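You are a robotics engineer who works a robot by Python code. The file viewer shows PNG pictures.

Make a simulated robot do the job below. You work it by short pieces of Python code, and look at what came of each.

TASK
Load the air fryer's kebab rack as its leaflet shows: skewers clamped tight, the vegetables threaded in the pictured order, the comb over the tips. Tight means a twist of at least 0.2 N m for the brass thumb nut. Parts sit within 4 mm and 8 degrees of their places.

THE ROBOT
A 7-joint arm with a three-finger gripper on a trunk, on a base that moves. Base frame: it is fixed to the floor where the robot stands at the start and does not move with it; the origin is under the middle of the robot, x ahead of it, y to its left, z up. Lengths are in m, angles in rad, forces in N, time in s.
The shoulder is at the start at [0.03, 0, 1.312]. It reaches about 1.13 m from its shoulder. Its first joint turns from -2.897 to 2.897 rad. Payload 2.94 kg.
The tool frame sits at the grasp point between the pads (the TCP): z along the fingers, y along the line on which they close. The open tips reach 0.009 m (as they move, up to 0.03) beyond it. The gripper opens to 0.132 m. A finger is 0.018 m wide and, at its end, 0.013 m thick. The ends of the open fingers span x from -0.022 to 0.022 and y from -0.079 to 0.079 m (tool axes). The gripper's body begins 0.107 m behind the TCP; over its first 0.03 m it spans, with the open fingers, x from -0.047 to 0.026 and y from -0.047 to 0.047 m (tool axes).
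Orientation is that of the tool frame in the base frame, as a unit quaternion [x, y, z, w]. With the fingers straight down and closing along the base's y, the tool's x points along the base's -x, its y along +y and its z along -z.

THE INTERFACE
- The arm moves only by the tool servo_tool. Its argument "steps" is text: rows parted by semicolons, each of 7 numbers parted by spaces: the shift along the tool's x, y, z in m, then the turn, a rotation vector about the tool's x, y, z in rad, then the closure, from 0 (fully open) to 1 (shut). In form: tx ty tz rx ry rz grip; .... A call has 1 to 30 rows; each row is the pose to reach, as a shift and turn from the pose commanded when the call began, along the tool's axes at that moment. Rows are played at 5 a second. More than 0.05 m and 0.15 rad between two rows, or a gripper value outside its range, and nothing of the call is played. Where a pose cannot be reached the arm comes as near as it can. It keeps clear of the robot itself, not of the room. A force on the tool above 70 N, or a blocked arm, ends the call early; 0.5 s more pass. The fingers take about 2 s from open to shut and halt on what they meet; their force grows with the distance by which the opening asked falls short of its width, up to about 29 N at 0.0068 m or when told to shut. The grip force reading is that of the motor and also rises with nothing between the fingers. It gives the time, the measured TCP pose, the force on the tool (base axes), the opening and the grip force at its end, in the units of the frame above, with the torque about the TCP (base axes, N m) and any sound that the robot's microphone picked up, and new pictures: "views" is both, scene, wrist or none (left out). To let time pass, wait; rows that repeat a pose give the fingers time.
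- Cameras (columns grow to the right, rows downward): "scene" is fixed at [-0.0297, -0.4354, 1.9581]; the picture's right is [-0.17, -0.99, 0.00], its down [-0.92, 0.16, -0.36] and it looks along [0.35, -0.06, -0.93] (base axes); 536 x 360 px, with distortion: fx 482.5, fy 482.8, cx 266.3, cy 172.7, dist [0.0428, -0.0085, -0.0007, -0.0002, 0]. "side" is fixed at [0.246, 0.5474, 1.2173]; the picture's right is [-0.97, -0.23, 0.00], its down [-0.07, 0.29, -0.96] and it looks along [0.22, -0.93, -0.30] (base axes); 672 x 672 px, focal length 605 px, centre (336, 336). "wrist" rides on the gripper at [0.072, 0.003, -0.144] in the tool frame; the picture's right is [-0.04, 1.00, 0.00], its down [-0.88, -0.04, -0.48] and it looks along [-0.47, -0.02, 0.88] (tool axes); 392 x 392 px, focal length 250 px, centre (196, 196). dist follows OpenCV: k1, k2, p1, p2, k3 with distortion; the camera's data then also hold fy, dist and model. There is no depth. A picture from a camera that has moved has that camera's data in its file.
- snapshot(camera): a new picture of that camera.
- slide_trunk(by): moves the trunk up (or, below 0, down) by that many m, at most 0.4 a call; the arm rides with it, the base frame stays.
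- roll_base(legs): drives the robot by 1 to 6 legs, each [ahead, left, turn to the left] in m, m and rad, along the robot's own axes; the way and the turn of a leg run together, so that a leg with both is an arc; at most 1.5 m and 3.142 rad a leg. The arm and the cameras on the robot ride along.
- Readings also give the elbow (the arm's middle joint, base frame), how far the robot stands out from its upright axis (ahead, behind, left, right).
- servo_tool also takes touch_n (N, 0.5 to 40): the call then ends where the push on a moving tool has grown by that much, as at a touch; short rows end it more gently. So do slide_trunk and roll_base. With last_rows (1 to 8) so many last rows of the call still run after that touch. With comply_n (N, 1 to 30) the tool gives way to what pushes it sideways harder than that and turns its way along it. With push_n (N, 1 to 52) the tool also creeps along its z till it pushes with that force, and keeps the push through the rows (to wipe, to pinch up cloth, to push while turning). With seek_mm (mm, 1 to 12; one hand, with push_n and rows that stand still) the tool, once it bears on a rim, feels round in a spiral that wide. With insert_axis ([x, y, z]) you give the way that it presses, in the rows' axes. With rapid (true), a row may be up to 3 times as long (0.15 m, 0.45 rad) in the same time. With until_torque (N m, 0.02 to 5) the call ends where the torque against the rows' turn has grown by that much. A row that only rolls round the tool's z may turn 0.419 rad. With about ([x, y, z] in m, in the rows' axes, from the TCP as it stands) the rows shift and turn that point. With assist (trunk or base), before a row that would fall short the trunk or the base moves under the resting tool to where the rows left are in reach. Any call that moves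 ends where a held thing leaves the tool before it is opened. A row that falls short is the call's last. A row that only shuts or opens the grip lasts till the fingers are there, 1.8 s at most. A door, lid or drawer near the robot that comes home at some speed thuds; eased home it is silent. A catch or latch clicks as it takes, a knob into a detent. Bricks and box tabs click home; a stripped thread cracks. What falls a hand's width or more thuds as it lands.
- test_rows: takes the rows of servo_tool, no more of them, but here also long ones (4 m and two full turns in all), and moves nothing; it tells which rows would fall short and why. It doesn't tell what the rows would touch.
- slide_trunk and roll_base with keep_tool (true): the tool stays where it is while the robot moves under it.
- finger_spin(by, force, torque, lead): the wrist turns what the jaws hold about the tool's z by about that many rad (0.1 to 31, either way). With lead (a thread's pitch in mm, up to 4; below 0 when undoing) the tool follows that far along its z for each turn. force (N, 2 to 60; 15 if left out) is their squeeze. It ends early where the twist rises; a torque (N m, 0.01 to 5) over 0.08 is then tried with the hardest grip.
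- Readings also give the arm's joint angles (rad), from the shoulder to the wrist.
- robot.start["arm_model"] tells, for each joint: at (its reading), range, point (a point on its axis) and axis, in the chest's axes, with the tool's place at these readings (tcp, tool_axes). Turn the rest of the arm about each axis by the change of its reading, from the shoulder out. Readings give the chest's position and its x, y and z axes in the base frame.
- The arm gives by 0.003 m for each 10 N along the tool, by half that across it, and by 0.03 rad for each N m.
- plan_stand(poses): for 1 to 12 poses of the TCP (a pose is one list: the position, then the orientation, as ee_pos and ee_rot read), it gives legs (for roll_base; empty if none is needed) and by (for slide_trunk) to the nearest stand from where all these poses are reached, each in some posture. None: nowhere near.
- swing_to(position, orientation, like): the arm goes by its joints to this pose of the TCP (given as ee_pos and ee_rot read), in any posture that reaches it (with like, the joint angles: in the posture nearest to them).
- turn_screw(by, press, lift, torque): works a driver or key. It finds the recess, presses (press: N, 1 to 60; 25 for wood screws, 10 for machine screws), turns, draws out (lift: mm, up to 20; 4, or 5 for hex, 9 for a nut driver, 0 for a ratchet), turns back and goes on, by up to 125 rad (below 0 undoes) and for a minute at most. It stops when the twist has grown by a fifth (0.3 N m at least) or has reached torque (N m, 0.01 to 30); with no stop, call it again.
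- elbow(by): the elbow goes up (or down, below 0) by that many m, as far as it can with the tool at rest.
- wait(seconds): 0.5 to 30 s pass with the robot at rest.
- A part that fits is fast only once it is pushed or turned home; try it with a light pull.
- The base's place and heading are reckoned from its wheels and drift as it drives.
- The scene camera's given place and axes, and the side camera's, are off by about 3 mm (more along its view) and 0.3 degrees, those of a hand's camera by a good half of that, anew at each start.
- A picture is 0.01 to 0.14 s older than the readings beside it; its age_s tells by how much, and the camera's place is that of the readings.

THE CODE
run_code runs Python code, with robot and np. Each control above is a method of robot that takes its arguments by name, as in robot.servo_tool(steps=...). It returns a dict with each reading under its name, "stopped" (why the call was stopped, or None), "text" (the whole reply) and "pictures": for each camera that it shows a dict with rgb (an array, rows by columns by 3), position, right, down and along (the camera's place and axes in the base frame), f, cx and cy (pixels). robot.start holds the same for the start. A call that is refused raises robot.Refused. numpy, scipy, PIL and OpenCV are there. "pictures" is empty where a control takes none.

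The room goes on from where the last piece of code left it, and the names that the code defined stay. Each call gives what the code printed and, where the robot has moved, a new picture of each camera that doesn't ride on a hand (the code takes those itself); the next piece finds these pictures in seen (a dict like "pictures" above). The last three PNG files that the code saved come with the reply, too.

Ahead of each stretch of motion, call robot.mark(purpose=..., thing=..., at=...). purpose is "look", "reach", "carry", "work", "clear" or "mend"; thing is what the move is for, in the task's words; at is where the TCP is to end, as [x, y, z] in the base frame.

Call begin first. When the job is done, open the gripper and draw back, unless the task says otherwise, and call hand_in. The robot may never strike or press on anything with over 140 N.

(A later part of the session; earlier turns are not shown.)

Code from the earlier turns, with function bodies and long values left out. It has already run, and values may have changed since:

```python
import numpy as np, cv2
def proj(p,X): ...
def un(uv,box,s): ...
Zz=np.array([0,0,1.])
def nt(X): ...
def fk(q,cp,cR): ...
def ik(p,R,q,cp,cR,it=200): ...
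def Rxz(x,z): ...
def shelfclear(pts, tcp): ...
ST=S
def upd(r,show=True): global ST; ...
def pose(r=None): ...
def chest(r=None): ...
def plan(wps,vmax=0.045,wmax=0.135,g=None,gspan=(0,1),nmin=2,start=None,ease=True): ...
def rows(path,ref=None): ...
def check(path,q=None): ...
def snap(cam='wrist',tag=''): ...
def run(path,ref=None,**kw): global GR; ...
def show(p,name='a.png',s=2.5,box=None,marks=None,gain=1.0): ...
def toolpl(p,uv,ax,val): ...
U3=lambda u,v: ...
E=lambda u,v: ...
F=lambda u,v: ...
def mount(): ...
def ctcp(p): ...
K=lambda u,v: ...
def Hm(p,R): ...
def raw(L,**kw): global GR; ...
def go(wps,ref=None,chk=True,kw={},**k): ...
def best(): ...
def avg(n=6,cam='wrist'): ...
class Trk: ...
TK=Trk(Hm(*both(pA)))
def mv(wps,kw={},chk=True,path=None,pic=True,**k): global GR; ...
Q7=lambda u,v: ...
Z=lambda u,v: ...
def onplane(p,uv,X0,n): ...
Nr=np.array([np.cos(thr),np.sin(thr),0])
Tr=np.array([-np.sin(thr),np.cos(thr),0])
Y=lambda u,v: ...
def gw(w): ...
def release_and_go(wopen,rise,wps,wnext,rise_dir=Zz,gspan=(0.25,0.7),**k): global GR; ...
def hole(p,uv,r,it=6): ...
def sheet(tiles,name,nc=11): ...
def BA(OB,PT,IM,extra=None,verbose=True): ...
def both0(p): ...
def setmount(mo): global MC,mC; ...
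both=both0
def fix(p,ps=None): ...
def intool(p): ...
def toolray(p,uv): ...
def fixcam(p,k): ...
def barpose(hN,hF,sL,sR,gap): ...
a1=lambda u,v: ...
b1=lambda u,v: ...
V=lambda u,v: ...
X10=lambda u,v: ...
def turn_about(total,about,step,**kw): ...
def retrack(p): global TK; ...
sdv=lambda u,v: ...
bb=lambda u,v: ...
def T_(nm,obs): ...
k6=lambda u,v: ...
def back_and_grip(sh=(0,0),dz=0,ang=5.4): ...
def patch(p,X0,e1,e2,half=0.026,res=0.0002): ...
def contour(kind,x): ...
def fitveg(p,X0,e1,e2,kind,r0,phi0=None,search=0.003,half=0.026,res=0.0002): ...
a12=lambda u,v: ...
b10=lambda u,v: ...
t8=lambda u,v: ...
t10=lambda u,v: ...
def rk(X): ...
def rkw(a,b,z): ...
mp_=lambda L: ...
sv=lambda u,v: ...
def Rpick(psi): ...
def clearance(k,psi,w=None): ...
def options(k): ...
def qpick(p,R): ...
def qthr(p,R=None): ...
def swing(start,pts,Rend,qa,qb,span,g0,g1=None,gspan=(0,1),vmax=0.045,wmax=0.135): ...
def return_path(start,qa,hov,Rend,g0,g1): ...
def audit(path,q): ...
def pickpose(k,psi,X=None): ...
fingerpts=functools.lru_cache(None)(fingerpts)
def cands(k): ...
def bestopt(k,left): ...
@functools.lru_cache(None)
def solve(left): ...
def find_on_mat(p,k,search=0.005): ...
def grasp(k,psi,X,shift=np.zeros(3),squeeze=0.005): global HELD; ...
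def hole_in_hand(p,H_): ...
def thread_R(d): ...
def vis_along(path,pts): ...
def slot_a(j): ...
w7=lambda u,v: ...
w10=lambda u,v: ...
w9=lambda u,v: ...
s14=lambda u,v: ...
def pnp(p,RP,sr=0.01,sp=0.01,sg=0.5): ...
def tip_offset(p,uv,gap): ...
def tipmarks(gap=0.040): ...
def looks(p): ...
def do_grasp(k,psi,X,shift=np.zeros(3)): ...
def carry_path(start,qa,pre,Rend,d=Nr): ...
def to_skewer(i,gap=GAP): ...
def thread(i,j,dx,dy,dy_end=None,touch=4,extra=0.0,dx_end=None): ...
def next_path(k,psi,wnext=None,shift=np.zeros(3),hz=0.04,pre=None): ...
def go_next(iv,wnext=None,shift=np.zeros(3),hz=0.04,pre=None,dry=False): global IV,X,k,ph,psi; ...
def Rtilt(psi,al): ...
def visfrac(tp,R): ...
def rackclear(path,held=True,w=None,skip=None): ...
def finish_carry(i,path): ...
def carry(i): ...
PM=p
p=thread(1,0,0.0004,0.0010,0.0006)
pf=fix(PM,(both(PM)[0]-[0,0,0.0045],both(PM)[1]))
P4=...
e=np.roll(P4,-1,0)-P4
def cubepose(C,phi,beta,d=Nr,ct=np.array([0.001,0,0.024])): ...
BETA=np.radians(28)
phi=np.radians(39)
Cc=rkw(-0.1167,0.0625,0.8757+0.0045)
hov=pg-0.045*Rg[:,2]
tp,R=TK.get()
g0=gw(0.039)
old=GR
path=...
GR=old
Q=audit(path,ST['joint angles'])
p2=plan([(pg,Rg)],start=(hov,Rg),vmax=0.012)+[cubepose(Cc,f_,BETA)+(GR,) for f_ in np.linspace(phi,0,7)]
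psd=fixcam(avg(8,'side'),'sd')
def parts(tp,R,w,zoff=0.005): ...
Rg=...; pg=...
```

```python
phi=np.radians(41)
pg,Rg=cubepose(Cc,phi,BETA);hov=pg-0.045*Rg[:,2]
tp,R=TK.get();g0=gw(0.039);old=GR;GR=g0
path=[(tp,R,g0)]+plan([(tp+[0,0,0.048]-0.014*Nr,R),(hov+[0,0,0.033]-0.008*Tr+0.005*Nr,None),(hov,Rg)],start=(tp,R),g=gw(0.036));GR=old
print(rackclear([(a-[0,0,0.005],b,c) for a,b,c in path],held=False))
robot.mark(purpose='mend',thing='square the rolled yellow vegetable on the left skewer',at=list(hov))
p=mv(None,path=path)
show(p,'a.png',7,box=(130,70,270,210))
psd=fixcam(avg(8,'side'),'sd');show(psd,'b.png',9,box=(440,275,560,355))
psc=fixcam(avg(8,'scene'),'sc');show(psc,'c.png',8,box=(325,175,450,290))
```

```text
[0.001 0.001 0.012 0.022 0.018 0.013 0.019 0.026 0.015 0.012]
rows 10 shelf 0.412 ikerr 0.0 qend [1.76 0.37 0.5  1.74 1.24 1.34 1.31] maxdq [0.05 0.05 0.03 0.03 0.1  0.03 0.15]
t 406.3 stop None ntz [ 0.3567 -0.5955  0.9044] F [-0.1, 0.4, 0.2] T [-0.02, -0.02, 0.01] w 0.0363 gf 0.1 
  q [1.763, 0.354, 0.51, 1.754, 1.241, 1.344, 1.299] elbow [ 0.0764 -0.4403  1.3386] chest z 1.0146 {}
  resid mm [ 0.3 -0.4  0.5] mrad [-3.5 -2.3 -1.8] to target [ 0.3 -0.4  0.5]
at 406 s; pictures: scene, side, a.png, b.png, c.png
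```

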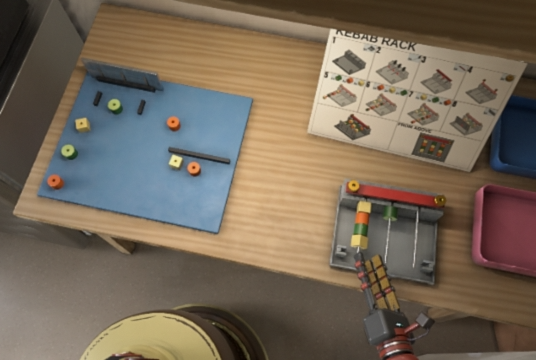

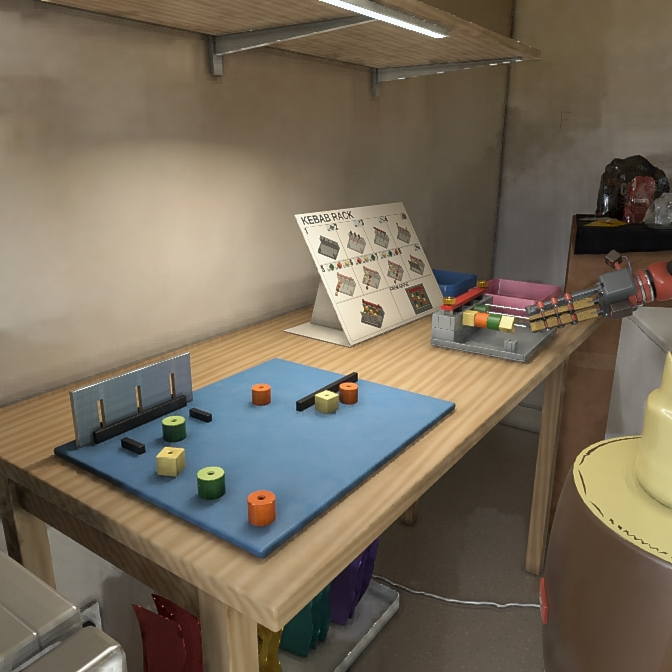

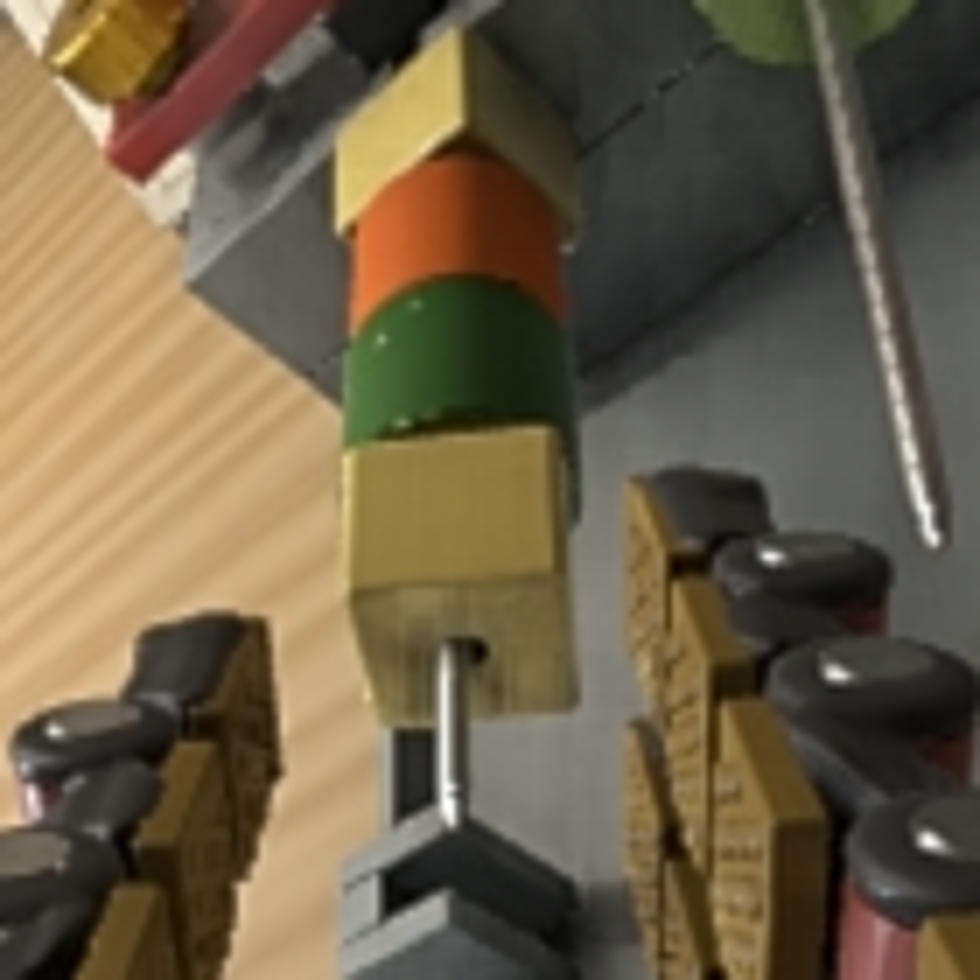

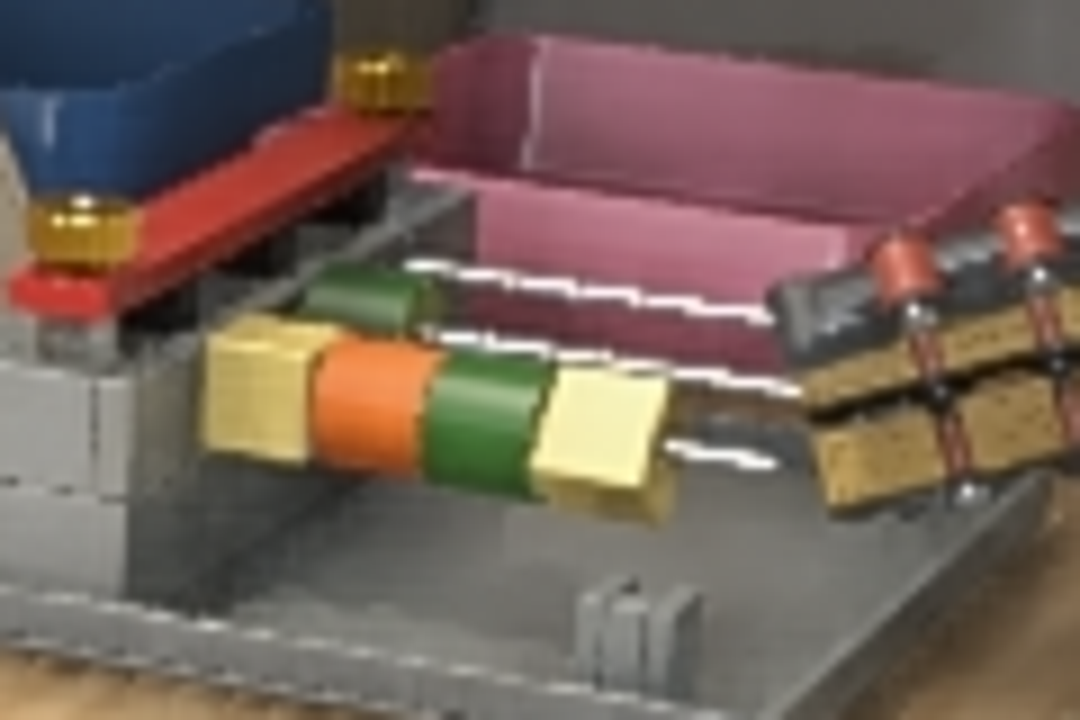

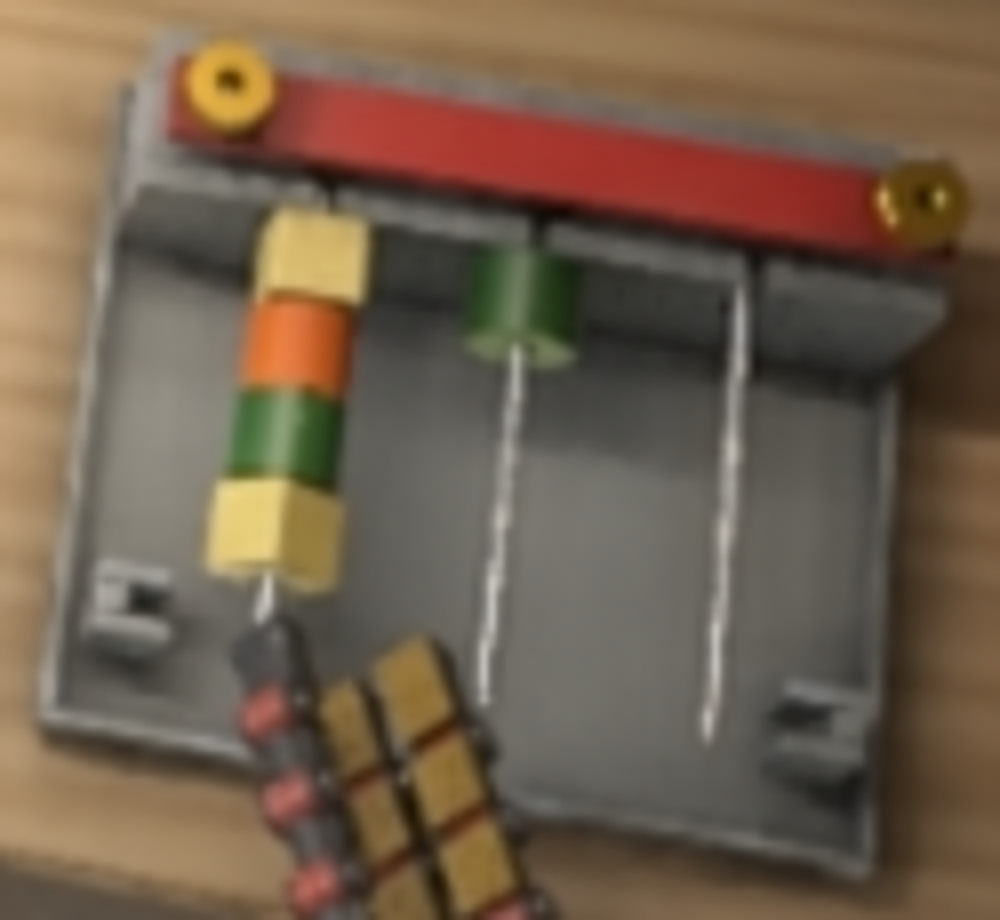

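```python
from scipy.optimize import least_squares
tp,R=TK.get();q=intool(p);dt=R.T@Nr;ut=R.T@(np.cos(phi)*Zz-np.sin(phi)*Tr);yt=np.cross(dt,ut);print(dt,ut,yt)
obs=np.array([un(u,(130,70),7) for u in [(346,452),(556,425),(350,594),(567,572),(381,727),(579,708)]])
sg=np.array([(1,1,-1),(1,1,1),(-1,1,-1),(-1,1,1),(-1,-1,-1),(-1,-1,1)])
C0=R.T@(Cc-tp)
def model(x,h=0.0127):
    u_=np.cos(x[3])*ut+np.sin(x[3])*yt;y_=np.cross(dt,u_)
    return C0+x[0]*dt+x[1]*ut+x[2]*yt+h*(sg@np.array([dt,u_,y_]))
for wprior in (0,300,3000):
    s=least_squares(lambda x:np.r_[(proj(q,model(x))-obs).ravel(),wprior*x[0]],np.zeros(4),x_scale=[.001,.001,.001,.01])
    print(wprior,(s.x[:3]*1000).round(1),np.degrees(s.x[3]).round(1),np.abs(s.fun).max().round(2))
print(C0)
```

```text
[0.4694 0.0001 0.883 ] [ 0.883   0.0003 -0.4694] [-0.0003  1.      0.0001]
0 [ 3.  -5.7  1.8] -5.1 0.94
300 [ 1.8 -4.4  1.8] -5.1 1.0
3000 [ 0.  -2.7  1.9] -5.1 1.18
[0.0009 0.     0.069 ]
at 406 s; pictures: none, as the robot has not moved
```

```python
psd=fixcam(avg(12,'side'),'sd')
mp,mR=both(p);w=0.0363
M=np.array([(x,y,0.030) for x,y in [(0.022,w/2),(0.004,w/2),(-0.004,w/2),(-0.022,w/2),(0.009,-w/2-0.013),(-0.009,-w/2-0.013),(0.009,-w/2),(-0.009,-w/2)]])@mR.T+mp
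cc=np.array([rkw(-0.1167,0.0625,0.8757)+0.0127*(s0*Nr+s1*(np.cos(0.63)*Zz-np.sin(0.63)*Tr)+s2*(-np.sin(0.63)*Zz-np.cos(0.63)*Tr)) for s0 in(-1,1) for s1 in (-1,1) for s2 in (-1,1)])
show(psd,'b.png',16,box=(492,298,552,342),marks=np.r_[M,cc])
print((((proj(psd,M)+.5-[492,298])*16)).round());print((((proj(psd,cc)+.5-[492,298])*16)).round())
show(q,'a.png',7,box=(130,70,270,210),marks=model(s.x))
```

```text
[[564. 216.]
 [596. 335.]
 [611. 388.]
 [644. 509.]
 [522. 117.]
 [555. 240.]
 [539. 167.]
 [573. 289.]]
[[317. 484.]
 [359. 559.]
 [370. 299.]
 [410. 377.]
 [119. 453.]
 [163. 527.]
 [172. 270.]
 [215. 347.]]
at 406 s; pictures: b.png, a.png
```

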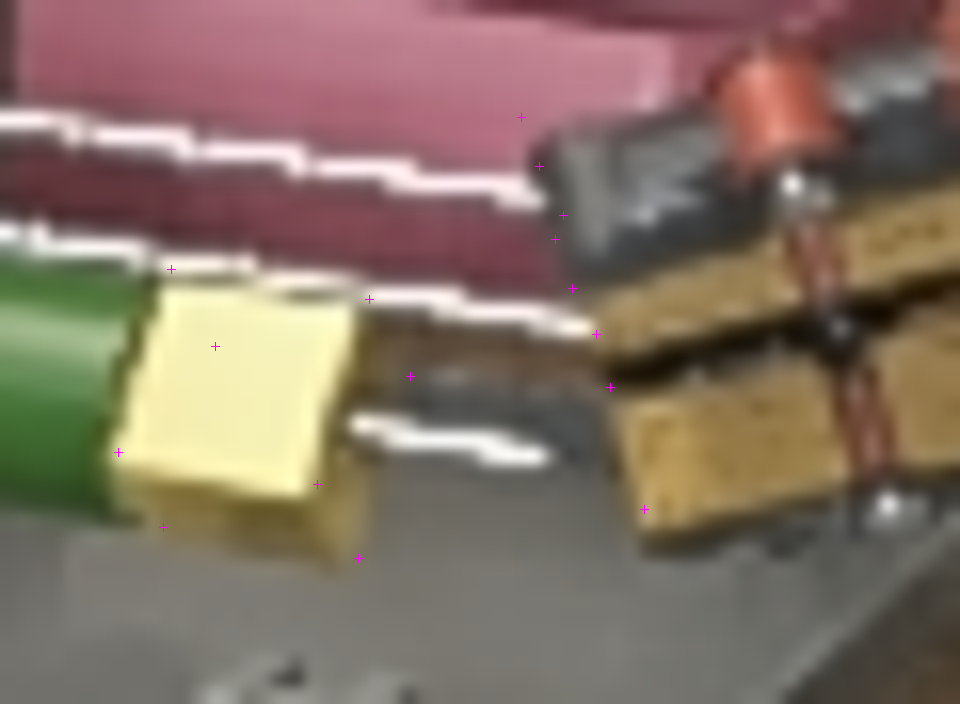

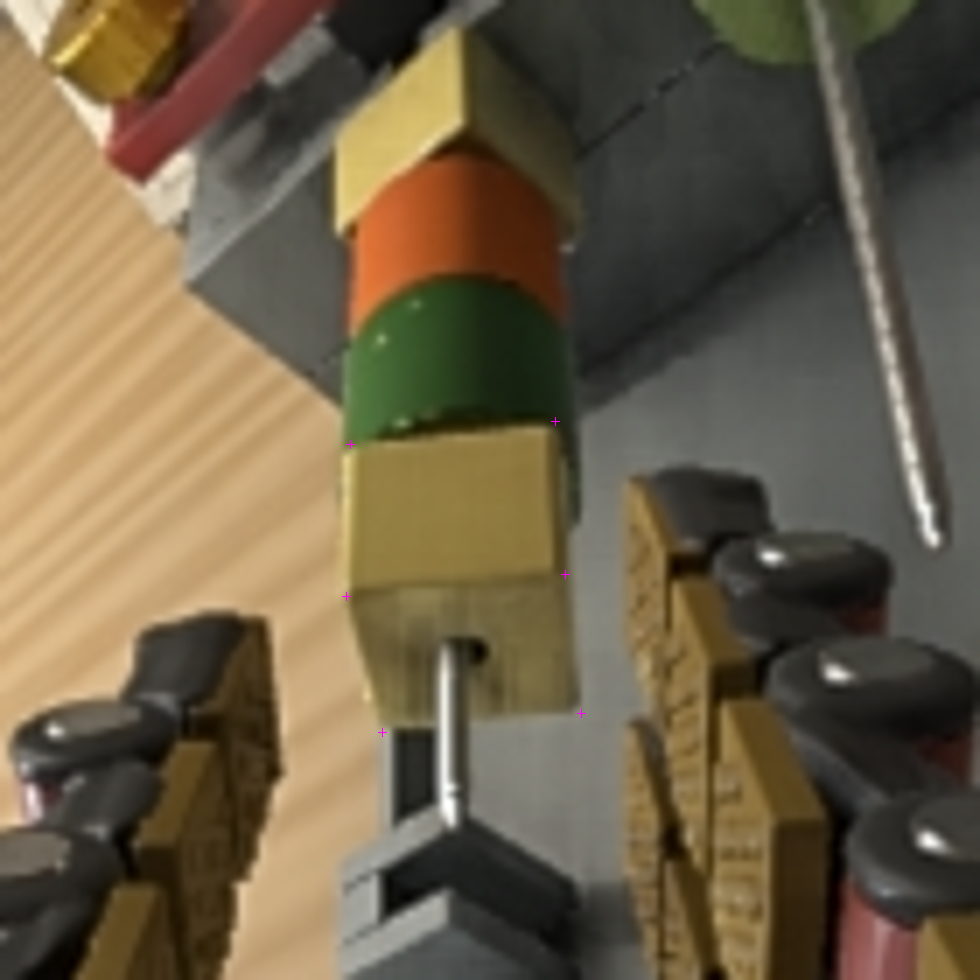

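```python
Cg=tp+R@(C0+0.001*dt-0.0033*ut+0.0019*yt);phi2=np.radians(36.5)
pg,Rg=cubepose(Cg,phi2,BETA)
print(rk(Cg),parts(pg,Rg,0.036,0.0034))
path=plan([(pg-0.030*Rg[:,2],Rg),(pg,Rg)],start=(tp,R),vmax=0.012)+[(pg,Rg,gw(0.0225))]
robot.mark(purpose='mend',thing='square the rolled yellow vegetable on the left skewer',at=list(pg))
p=mv(None,path=path,kw=dict(touch_n=4),chk=False)
show(p,'a.png',7,box=(130,90,270,230))
psd=fixcam(avg(8,'side'),'sd');show(psd,'b.png',9,box=(440,275,560,355))
psc=fixcam(avg(8,'scene'),'sc');show(psc,'c.png',8,box=(325,175,450,290))
```

```text
[-0.1157  0.0632  0.8765] [0.0079 0.0251 0.0111 0.01  ]
t 409.9 stop None ntz [ 0.3975 -0.5798  0.8847] F [0.2, -0.4, 1.0] T [-0.02, 0.0, 0.01] w 0.0263 gf 13.9 
  q [1.674, 0.347, 0.541, 1.77, 1.332, 1.258, 1.208] elbow [ 0.1026 -0.436   1.3361] chest z 1.0146 {}
  resid mm [ 0.6 -0.6 -0.6] mrad [3.7 1.9 1.7] to target [ 0.6 -0.6 -0.6]
at 410 s; pictures: scene, side, a.png, b.png, c.png
```

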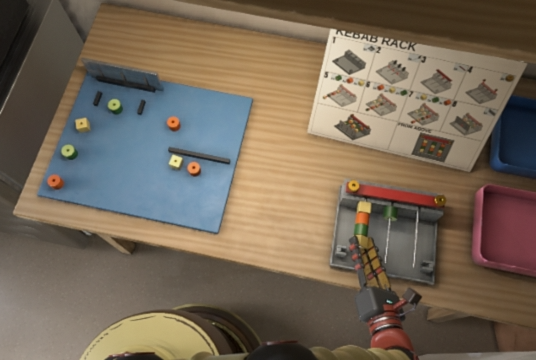

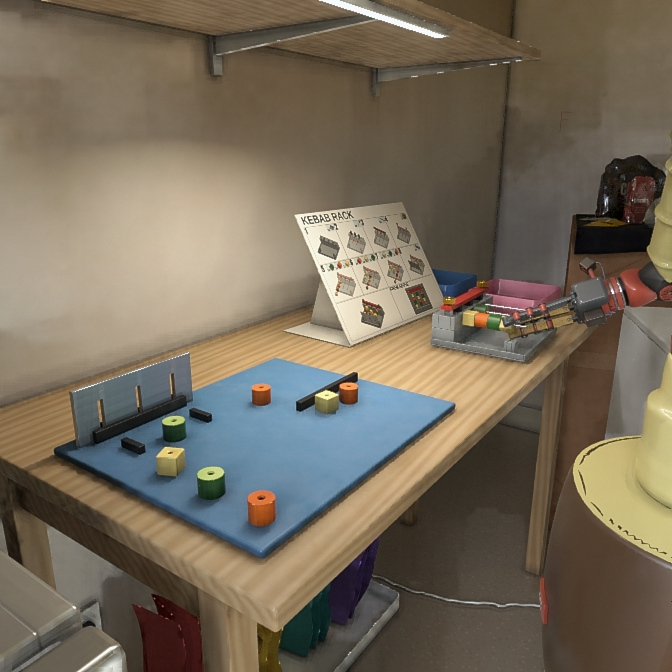

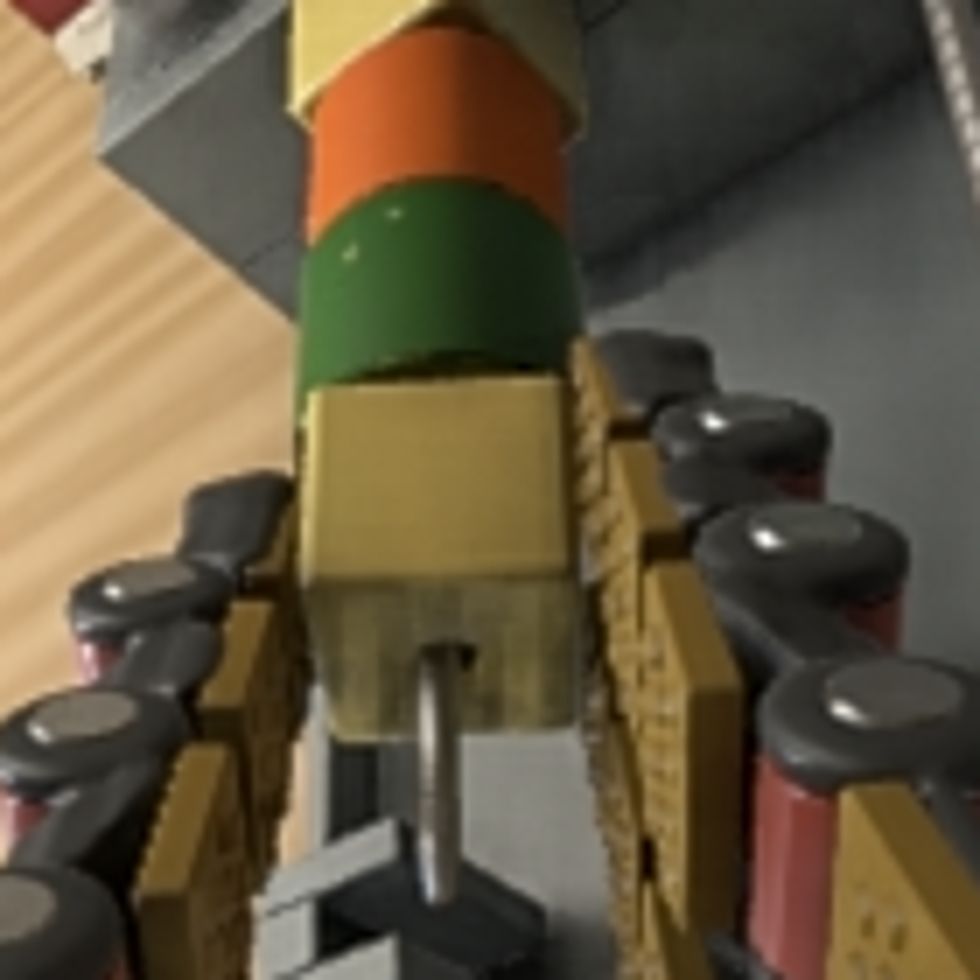

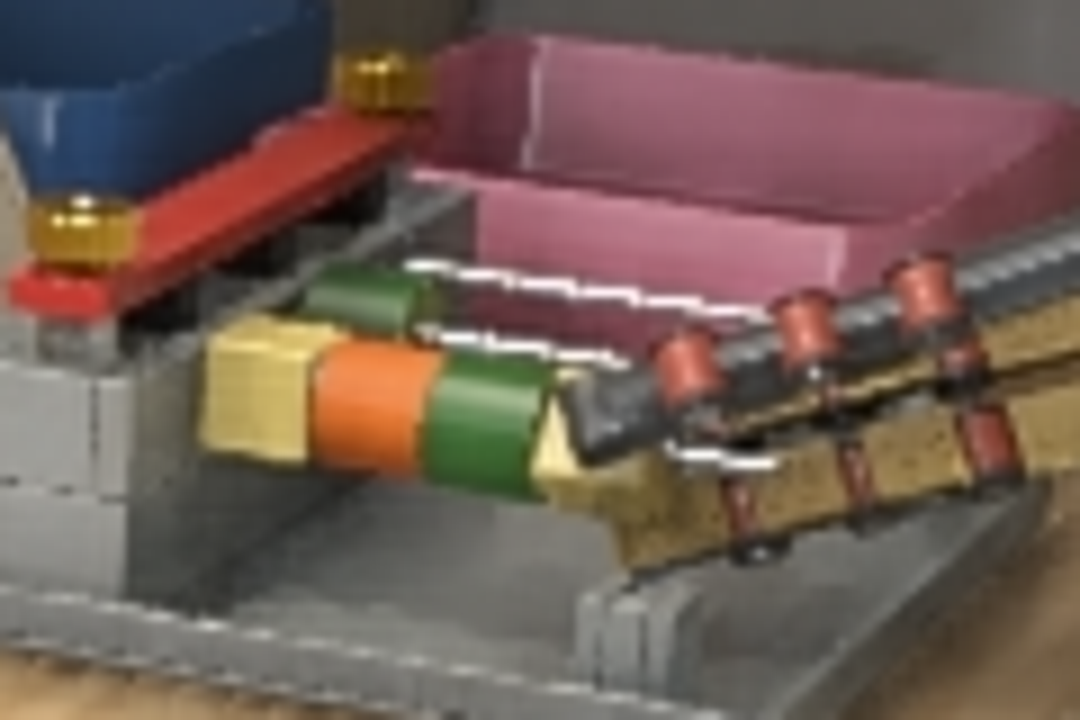

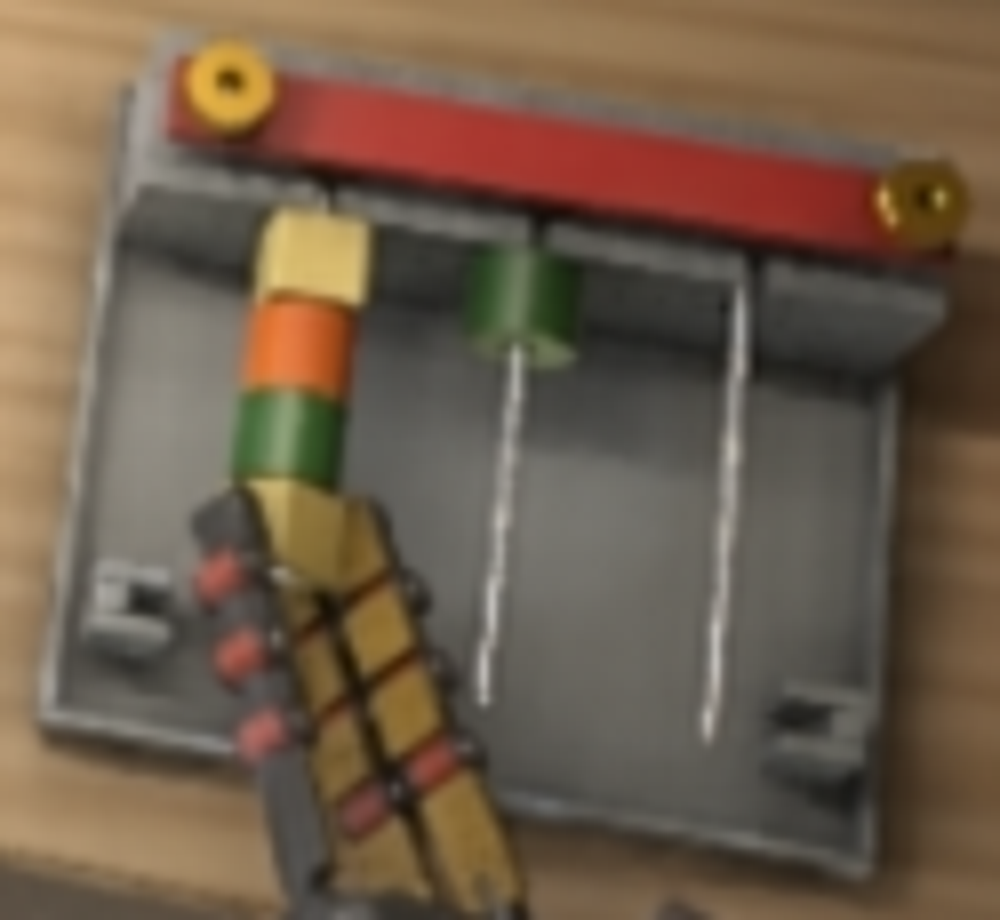

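```python
tp,R=TK.get();q=intool(p);dt=R.T@Nr;ut=R.T@(np.cos(phi2)*Zz-np.sin(phi2)*Tr);yt=np.cross(dt,ut)
obs=np.array([un(u,(130,90),7) for u in [(308,391),(564,376),(304,586),(578,576),(332,743),(584,725)]])
C0=np.array([0.001,0,0.024])
s=least_squares(lambda x:np.r_[(proj(q,model(x,0.0125))-obs).ravel(),500*x[0]],np.zeros(4),x_scale=[.001,.001,.001,.01])
print((s.x[:3]*1000).round(1),np.degrees(s.x[3]).round(1),np.abs(s.fun).max().round(2))
CIN=C0+s.x[0]*dt+s.x[1]*ut+s.x[2]*yt;Cw=tp+R@CIN;print(CIN,rk(Cw))
path=[cubepose(Cw+[0,0,0.0025*min(1,1.5*x)]+0.0004*x*Nr,phi2*(1-x),BETA,ct=CIN)+(GR,) for x in (0.06,0.18,0.34,0.5,0.66,0.82,0.94,1.0)]
robot.mark(purpose='mend',thing='square the rolled yellow vegetable on the left skewer',at=list(path[-1][0]))
p=mv(None,path=path,kw=dict(touch_n=3.5))
show(p,'a.png',7,box=(130,90,270,230))
psd=fixcam(avg(8,'side'),'sd');show(psd,'b.png',9,box=(440,275,560,355))
psc=fixcam(avg(8,'scene'),'sc');show(psc,'c.png',8,box=(325,175,450,290))
```

```text
[-0.5  1.   0.1] -1.5 0.62
[0.0017 0.0001 0.0231] [-0.1161  0.0625  0.8771]
rows 8 shelf 0.435 ikerr 0.0 qend [1.63 0.1  0.68 1.9  1.6  1.01 0.52] maxdq [0.01 0.04 0.03 0.02 0.05 0.04 0.12]
t 412.3 stop None ntz [ 0.3971 -0.5717  0.8882] F [0.2, -0.2, -0.8] T [-0.01, 0.0, 0.01] w 0.0263 gf 13.3 
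  q [1.628, 0.089, 0.689, 1.906, 1.597, 1.011, 0.518] elbow [ 0.0877 -0.3671  1.3688] chest z 1.0148 {}
  resid mm [-0.3  0.7 -0.6] mrad [-0.7 -1.8  1. ] to target [-0.3  0.7 -0.6]
at 412 s; pictures: scene, side, a.png, b.png, c.png
```

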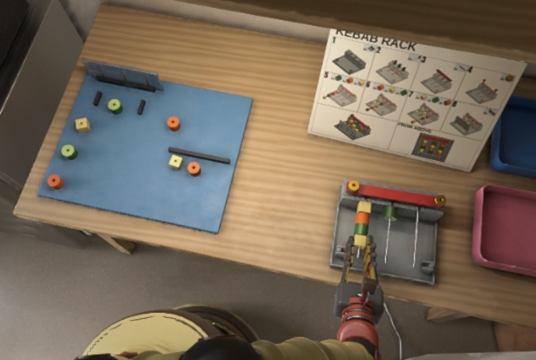

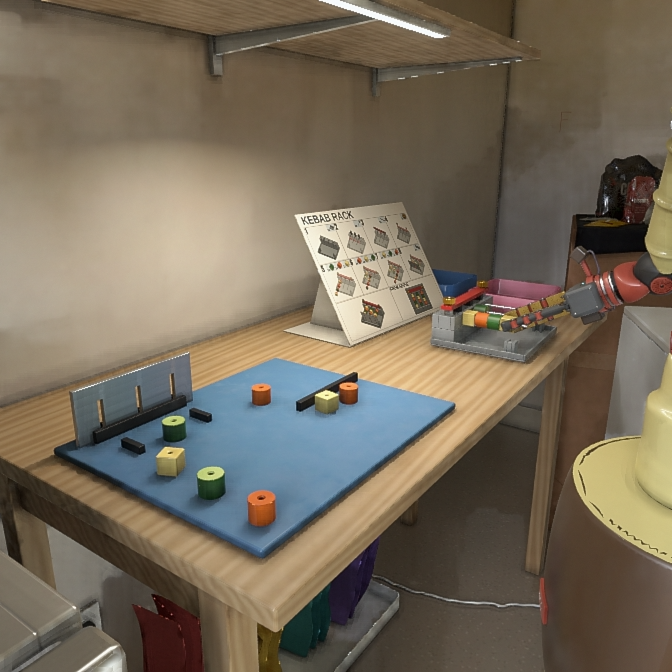

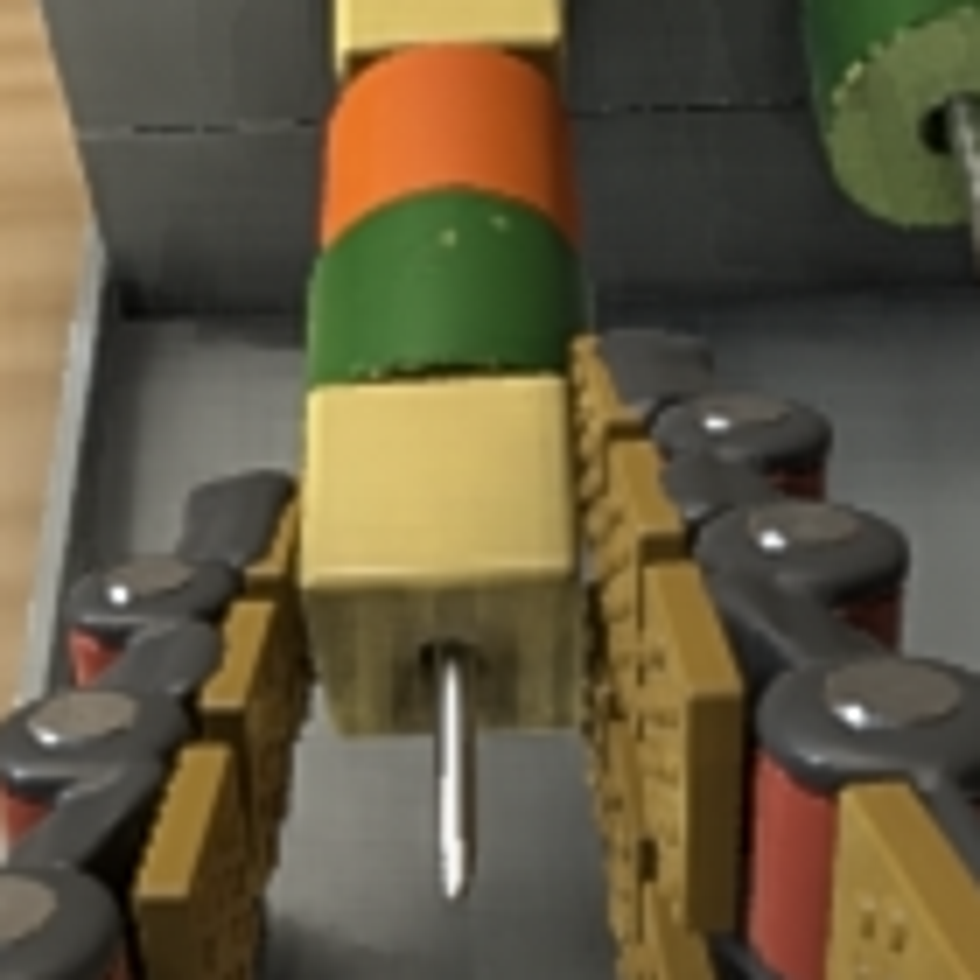

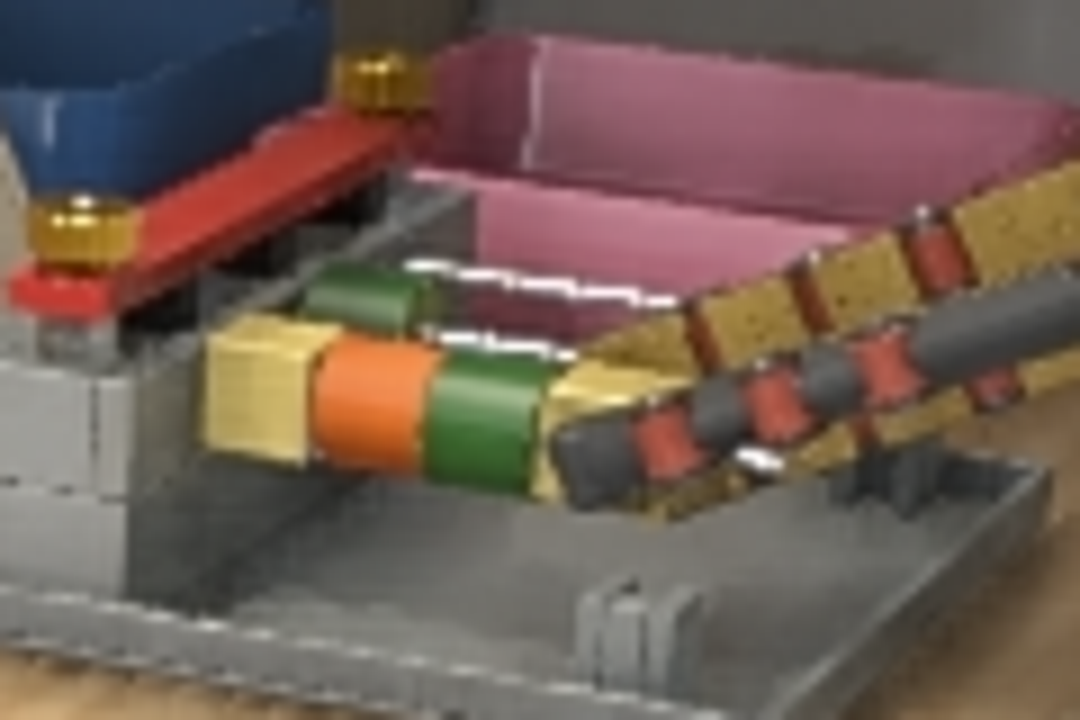

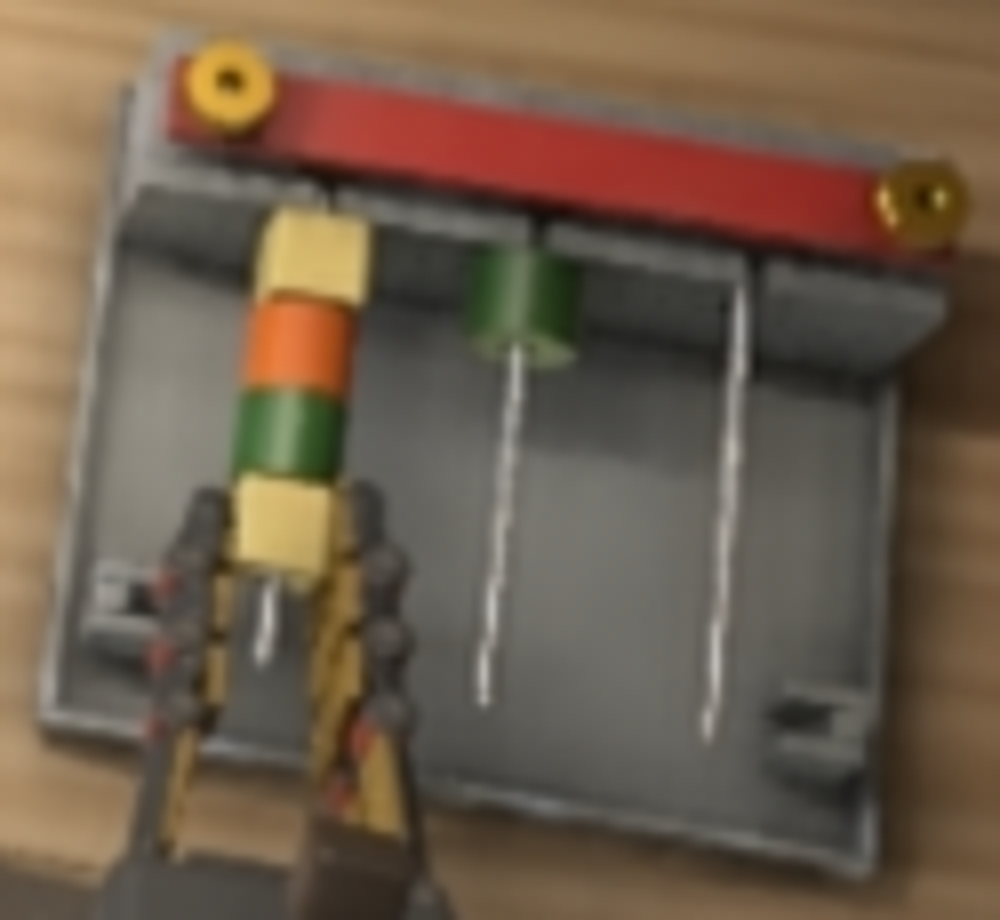

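```python
p=avg(10)
show(p,'a.png',24,box=(175,168,215,208),gain=1.6)
g=p['rgb'].astype(float)
np.set_printoptions(linewidth=200)
print(np.arange(186,203))
for y in (182,183,184,185,186,190,198,200,204,208):print(y,g[y,186:203].mean(1).round().astype(int))
```

```text
[186 187 188 189 190 191 192 193 194 195 196 197 198 199 200 201 202]
182 [63 62 63 62 31 20 43 29 23 26 33 42 50 56 54 54 52]
183 [61 61 61 56 14 11 46 28 29 24 31 39 42 49 51 48 46]
184 [53 54 50 47 14 13 48 45 74 40 36 43 31 38 47 44 42]
185 [ 49  47  42  42  26  20  52  76 132  68  41  47  31  35  43  44  44]
186 [ 50  44  38  45  30  29  54  98 176  91  45  50  38  42  45  44  47]
190 [ 44  38  44  54  51  50  69 140 236 129  65  59  49  50  50  44  48]
198 [119 119 120 119 119 117  78 150 238 146  60  60  99 104 102 101 102]
200 [118 117 117 116 117 114  81 159 238 148  61  57  99 104 102 100 100]
204 [117 115 116 116 118 113 104 216 242 149  62  57  97 103 100  98  98]
208 [117 117 117 118 121 116 108 219 242 152  63  54  95 101  99  97  96]
at 412 s; pictures: a.png
```

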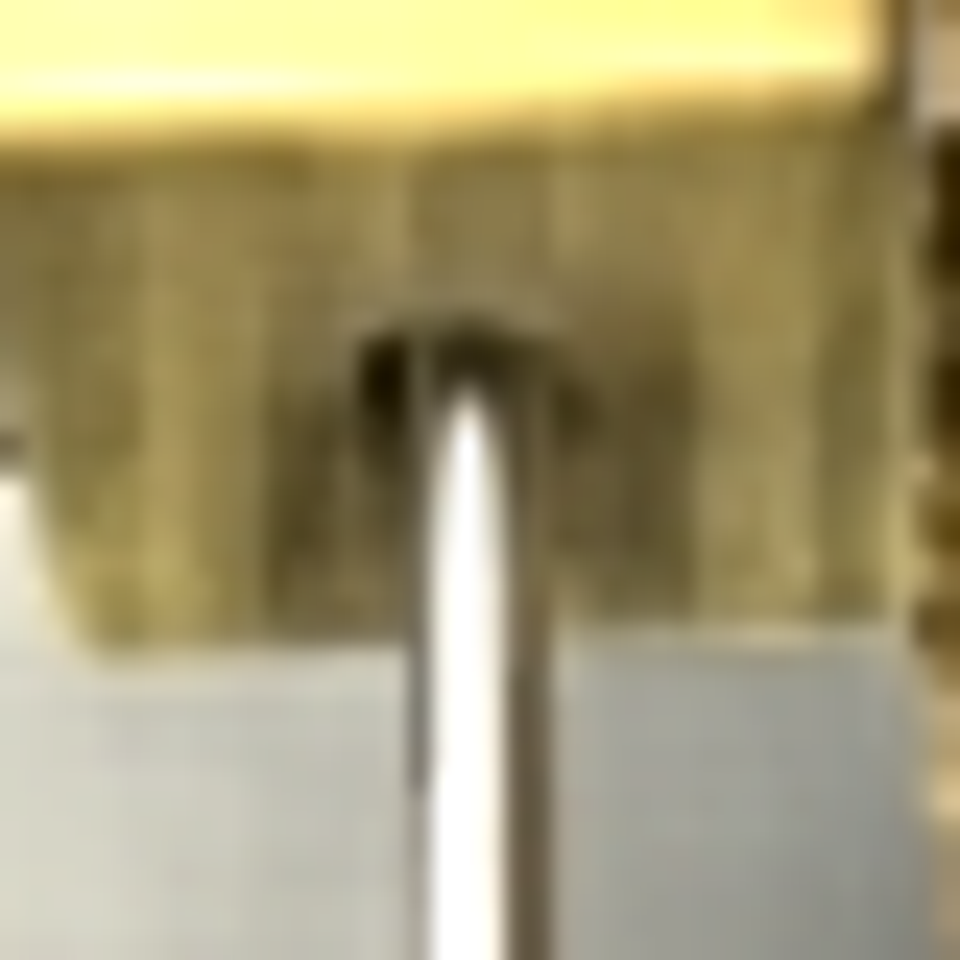

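```python
tp,R=TK.get();Cw=tp+R@CIN
p1,R1=cubepose(Cw-0.0004*Tr-[0,0,0.0011],np.radians(1.2),BETA,ct=CIN)
robot.mark(purpose='mend',thing='set the squared yellow vegetable down on the left skewer',at=list(p1))
p=mv(None,path=[(p1,R1,GR)],chk=False)
p=avg(10)
show(p,'a.png',24,box=(175,168,215,208),gain=1.6)
g=p['rgb'].astype(float)
print(np.arange(186,203))
for y in (182,183,184,185,186,190,198,200,204,208):print(y,g[y,186:203].mean(1).round().astype(int))
show(p,'b.png',7,box=(130,90,270,230))
```

```text
t 412.8 stop None ntz [ 0.3968 -0.5739  0.8885] F [0.2, 0.4, 0.2] T [-0.04, 0.01, -0.01] w 0.0263 gf 13.6 
  q [1.63, 0.099, 0.681, 1.901, 1.581, 1.012, 0.546] elbow [ 0.0894 -0.3718  1.3659] chest z 1.0148 {}
  resid mm [ 0.2 -0.8 -0.1] mrad [-2.4  3.5  3.1] to target [ 0.2 -0.8 -0.1]
[186 187 188 189 190 191 192 193 194 195 196 197 198 199 200 201 202]
182 [61 60 61 62 48 35 37 28 29 39 27 28 49 57 55 56 66]
183 [59 61 59 52 47 64 96 49 31 43 23 12 40 52 52 49 59]
184 [ 51  55  48  38  50  99 157  79  32  47  26  12  30  39  47  45  58]
185 [ 47  50  42  31  56 127 202 105  37  48  28  19  33  33  42  46  60]
186 [ 49  50  42  36  64 149 232 124  43  48  35  26  38  37  40  46  62]
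190 [ 43  48  52  46  93 203 240 158  66  52  53  52  47  38  37  45  68]
198 [117 117 119 112 106 216 242 165  70  57 101 107 104 103 103 102 101]
200 [117 116 116 111 107 214 243 163  71  58 101 106 103 102 102 102 102]
204 [116 114 112 110  82 143 237 165  73  58  93 105 103 102 101  99  97]
208 [115 113 110 107 101 199 240 171  73  56  91 103 101 100  99  98  97]
at 413 s; pictures: scene, side, a.png, b.png
```

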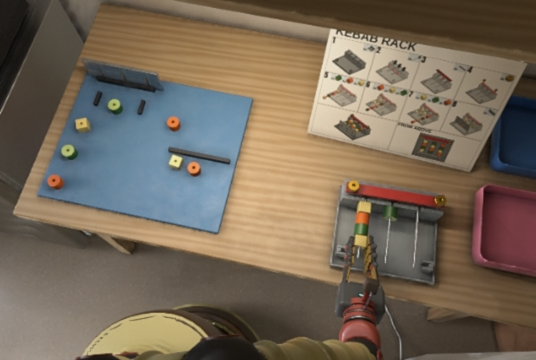

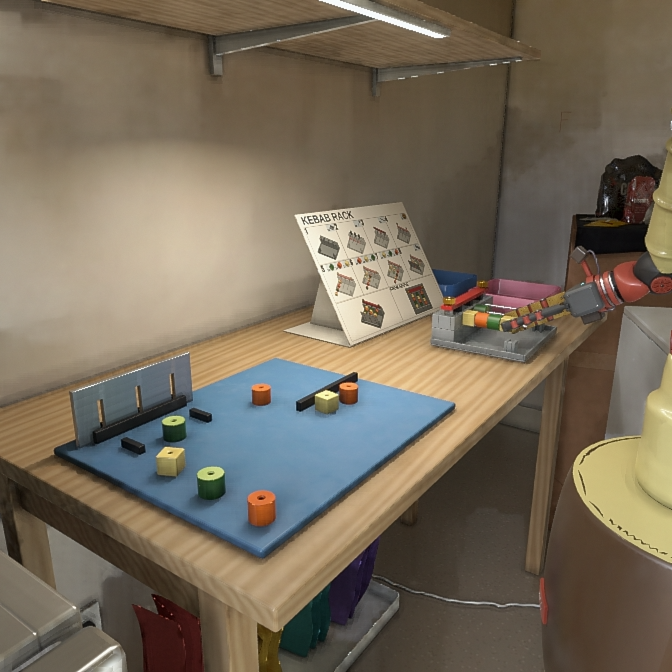

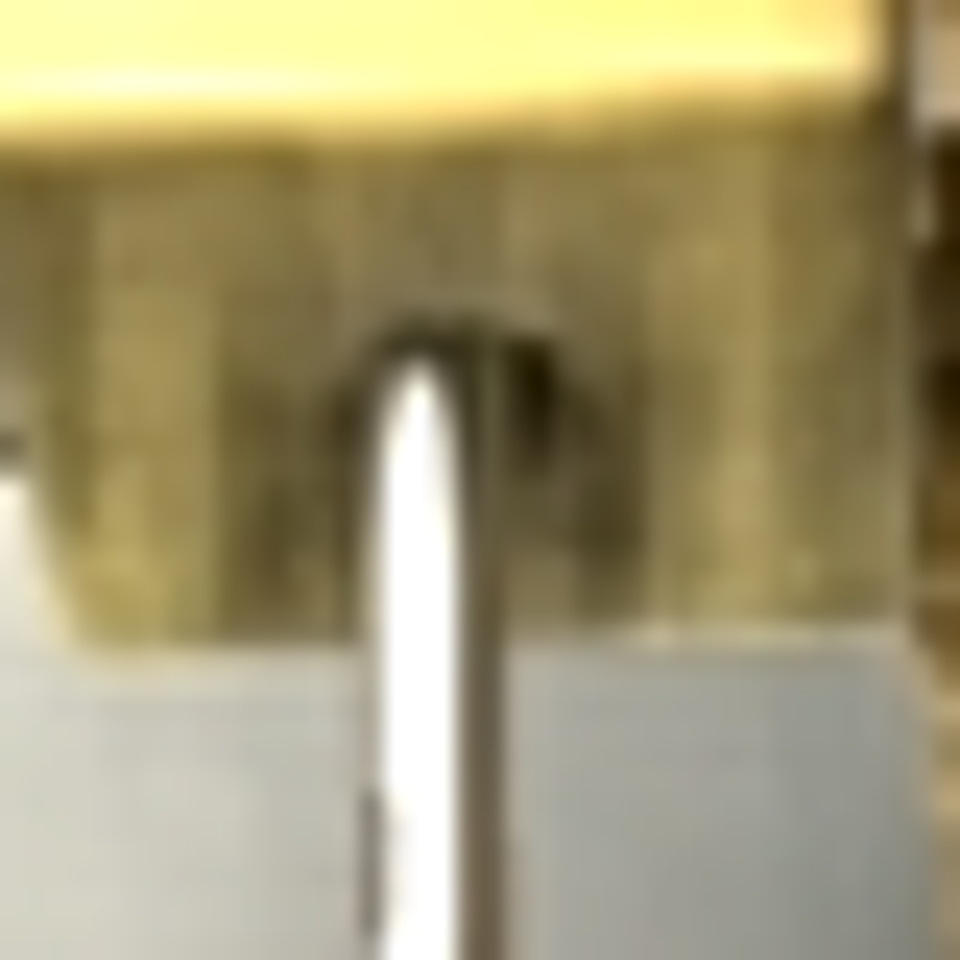

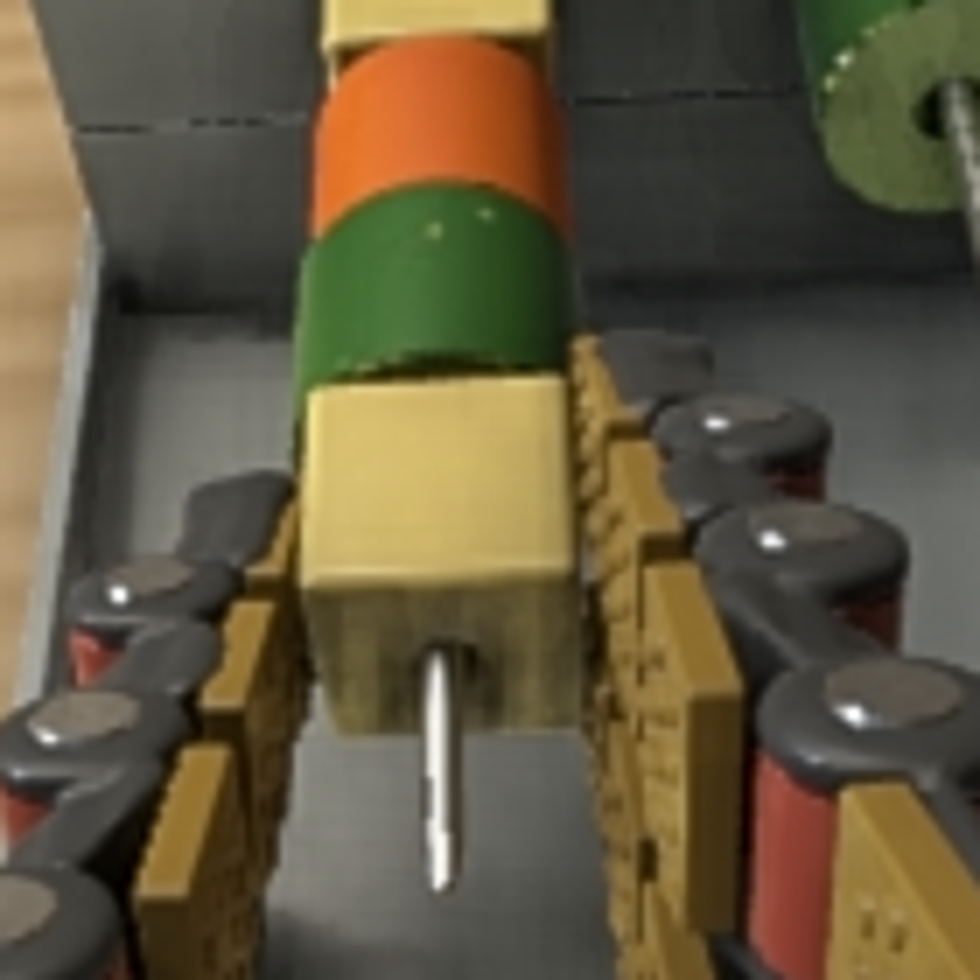

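```python
def holecheck(y0=168):
    p=avg(10)
    show(p,'a.png',24,box=(175,y0,215,y0+40),gain=1.6)
    g=p['rgb'].astype(float)
    print('   ',np.arange(186,203))
    for y in np.array((14,15,16,17,18,22,30,32,36,40))+y0:print(y,g[y,186:203].mean(1).round().astype(int))
    return p
tp,R=TK.get()
p=mv(None,path=[(tp+0.0005*Tr,R,GR)],chk=False)
p=holecheck()
```

```text
t 413.2 stop None ntz [ 0.3976 -0.5731  0.8878] F [-0.6, 0.7, -0.3] T [-0.01, 0.02, -0.01] w 0.0263 gf 13.7 
  q [1.628, 0.098, 0.682, 1.901, 1.583, 1.012, 0.546] elbow [ 0.0947 -0.3715  1.368 ] chest z 1.0148 {}
  resid mm [ 0.7  0.4 -0. ] mrad [-2.8  3.2  1.5] to target [ 0.7  0.4 -0. ]
    [186 187 188 189 190 191 192 193 194 195 196 197 198 199 200 201 202]
182 [60 60 60 57 30 40 28 24 23 31 38 27 46 55 55 54 55]
183 [58 59 59 50 18 41 37 31 25 35 38 14 38 51 51 47 47]
184 [51 54 52 44 18 49 76 74 39 38 41 14 27 41 46 42 44]
185 [ 47  48  46  39  24  57 105 104  52  39  42  19  29  37  40  42  48]
186 [ 49  45  45  41  26  68 133 131  66  42  48  27  36  43  39  42  50]
190 [ 42  40  57  51  43  98 208 209 107  49  53  50  48  49  39  42  52]
198 [117 117 119 118 103 101 222 231 120  50  58 104 102  99  98  98 100]
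200 [117 116 115 115 101 100 219 230 119  51  58 103 101  99  98  98 100]
204 [115 114 113 113  99 102 227 235 121  52  59 104 101  99  98  96  98]
208 [116 115 114 114 100 113 238 241 127  54  57  96 100  98  97  97  98]
at 413 s; pictures: scene, side, a.png
```

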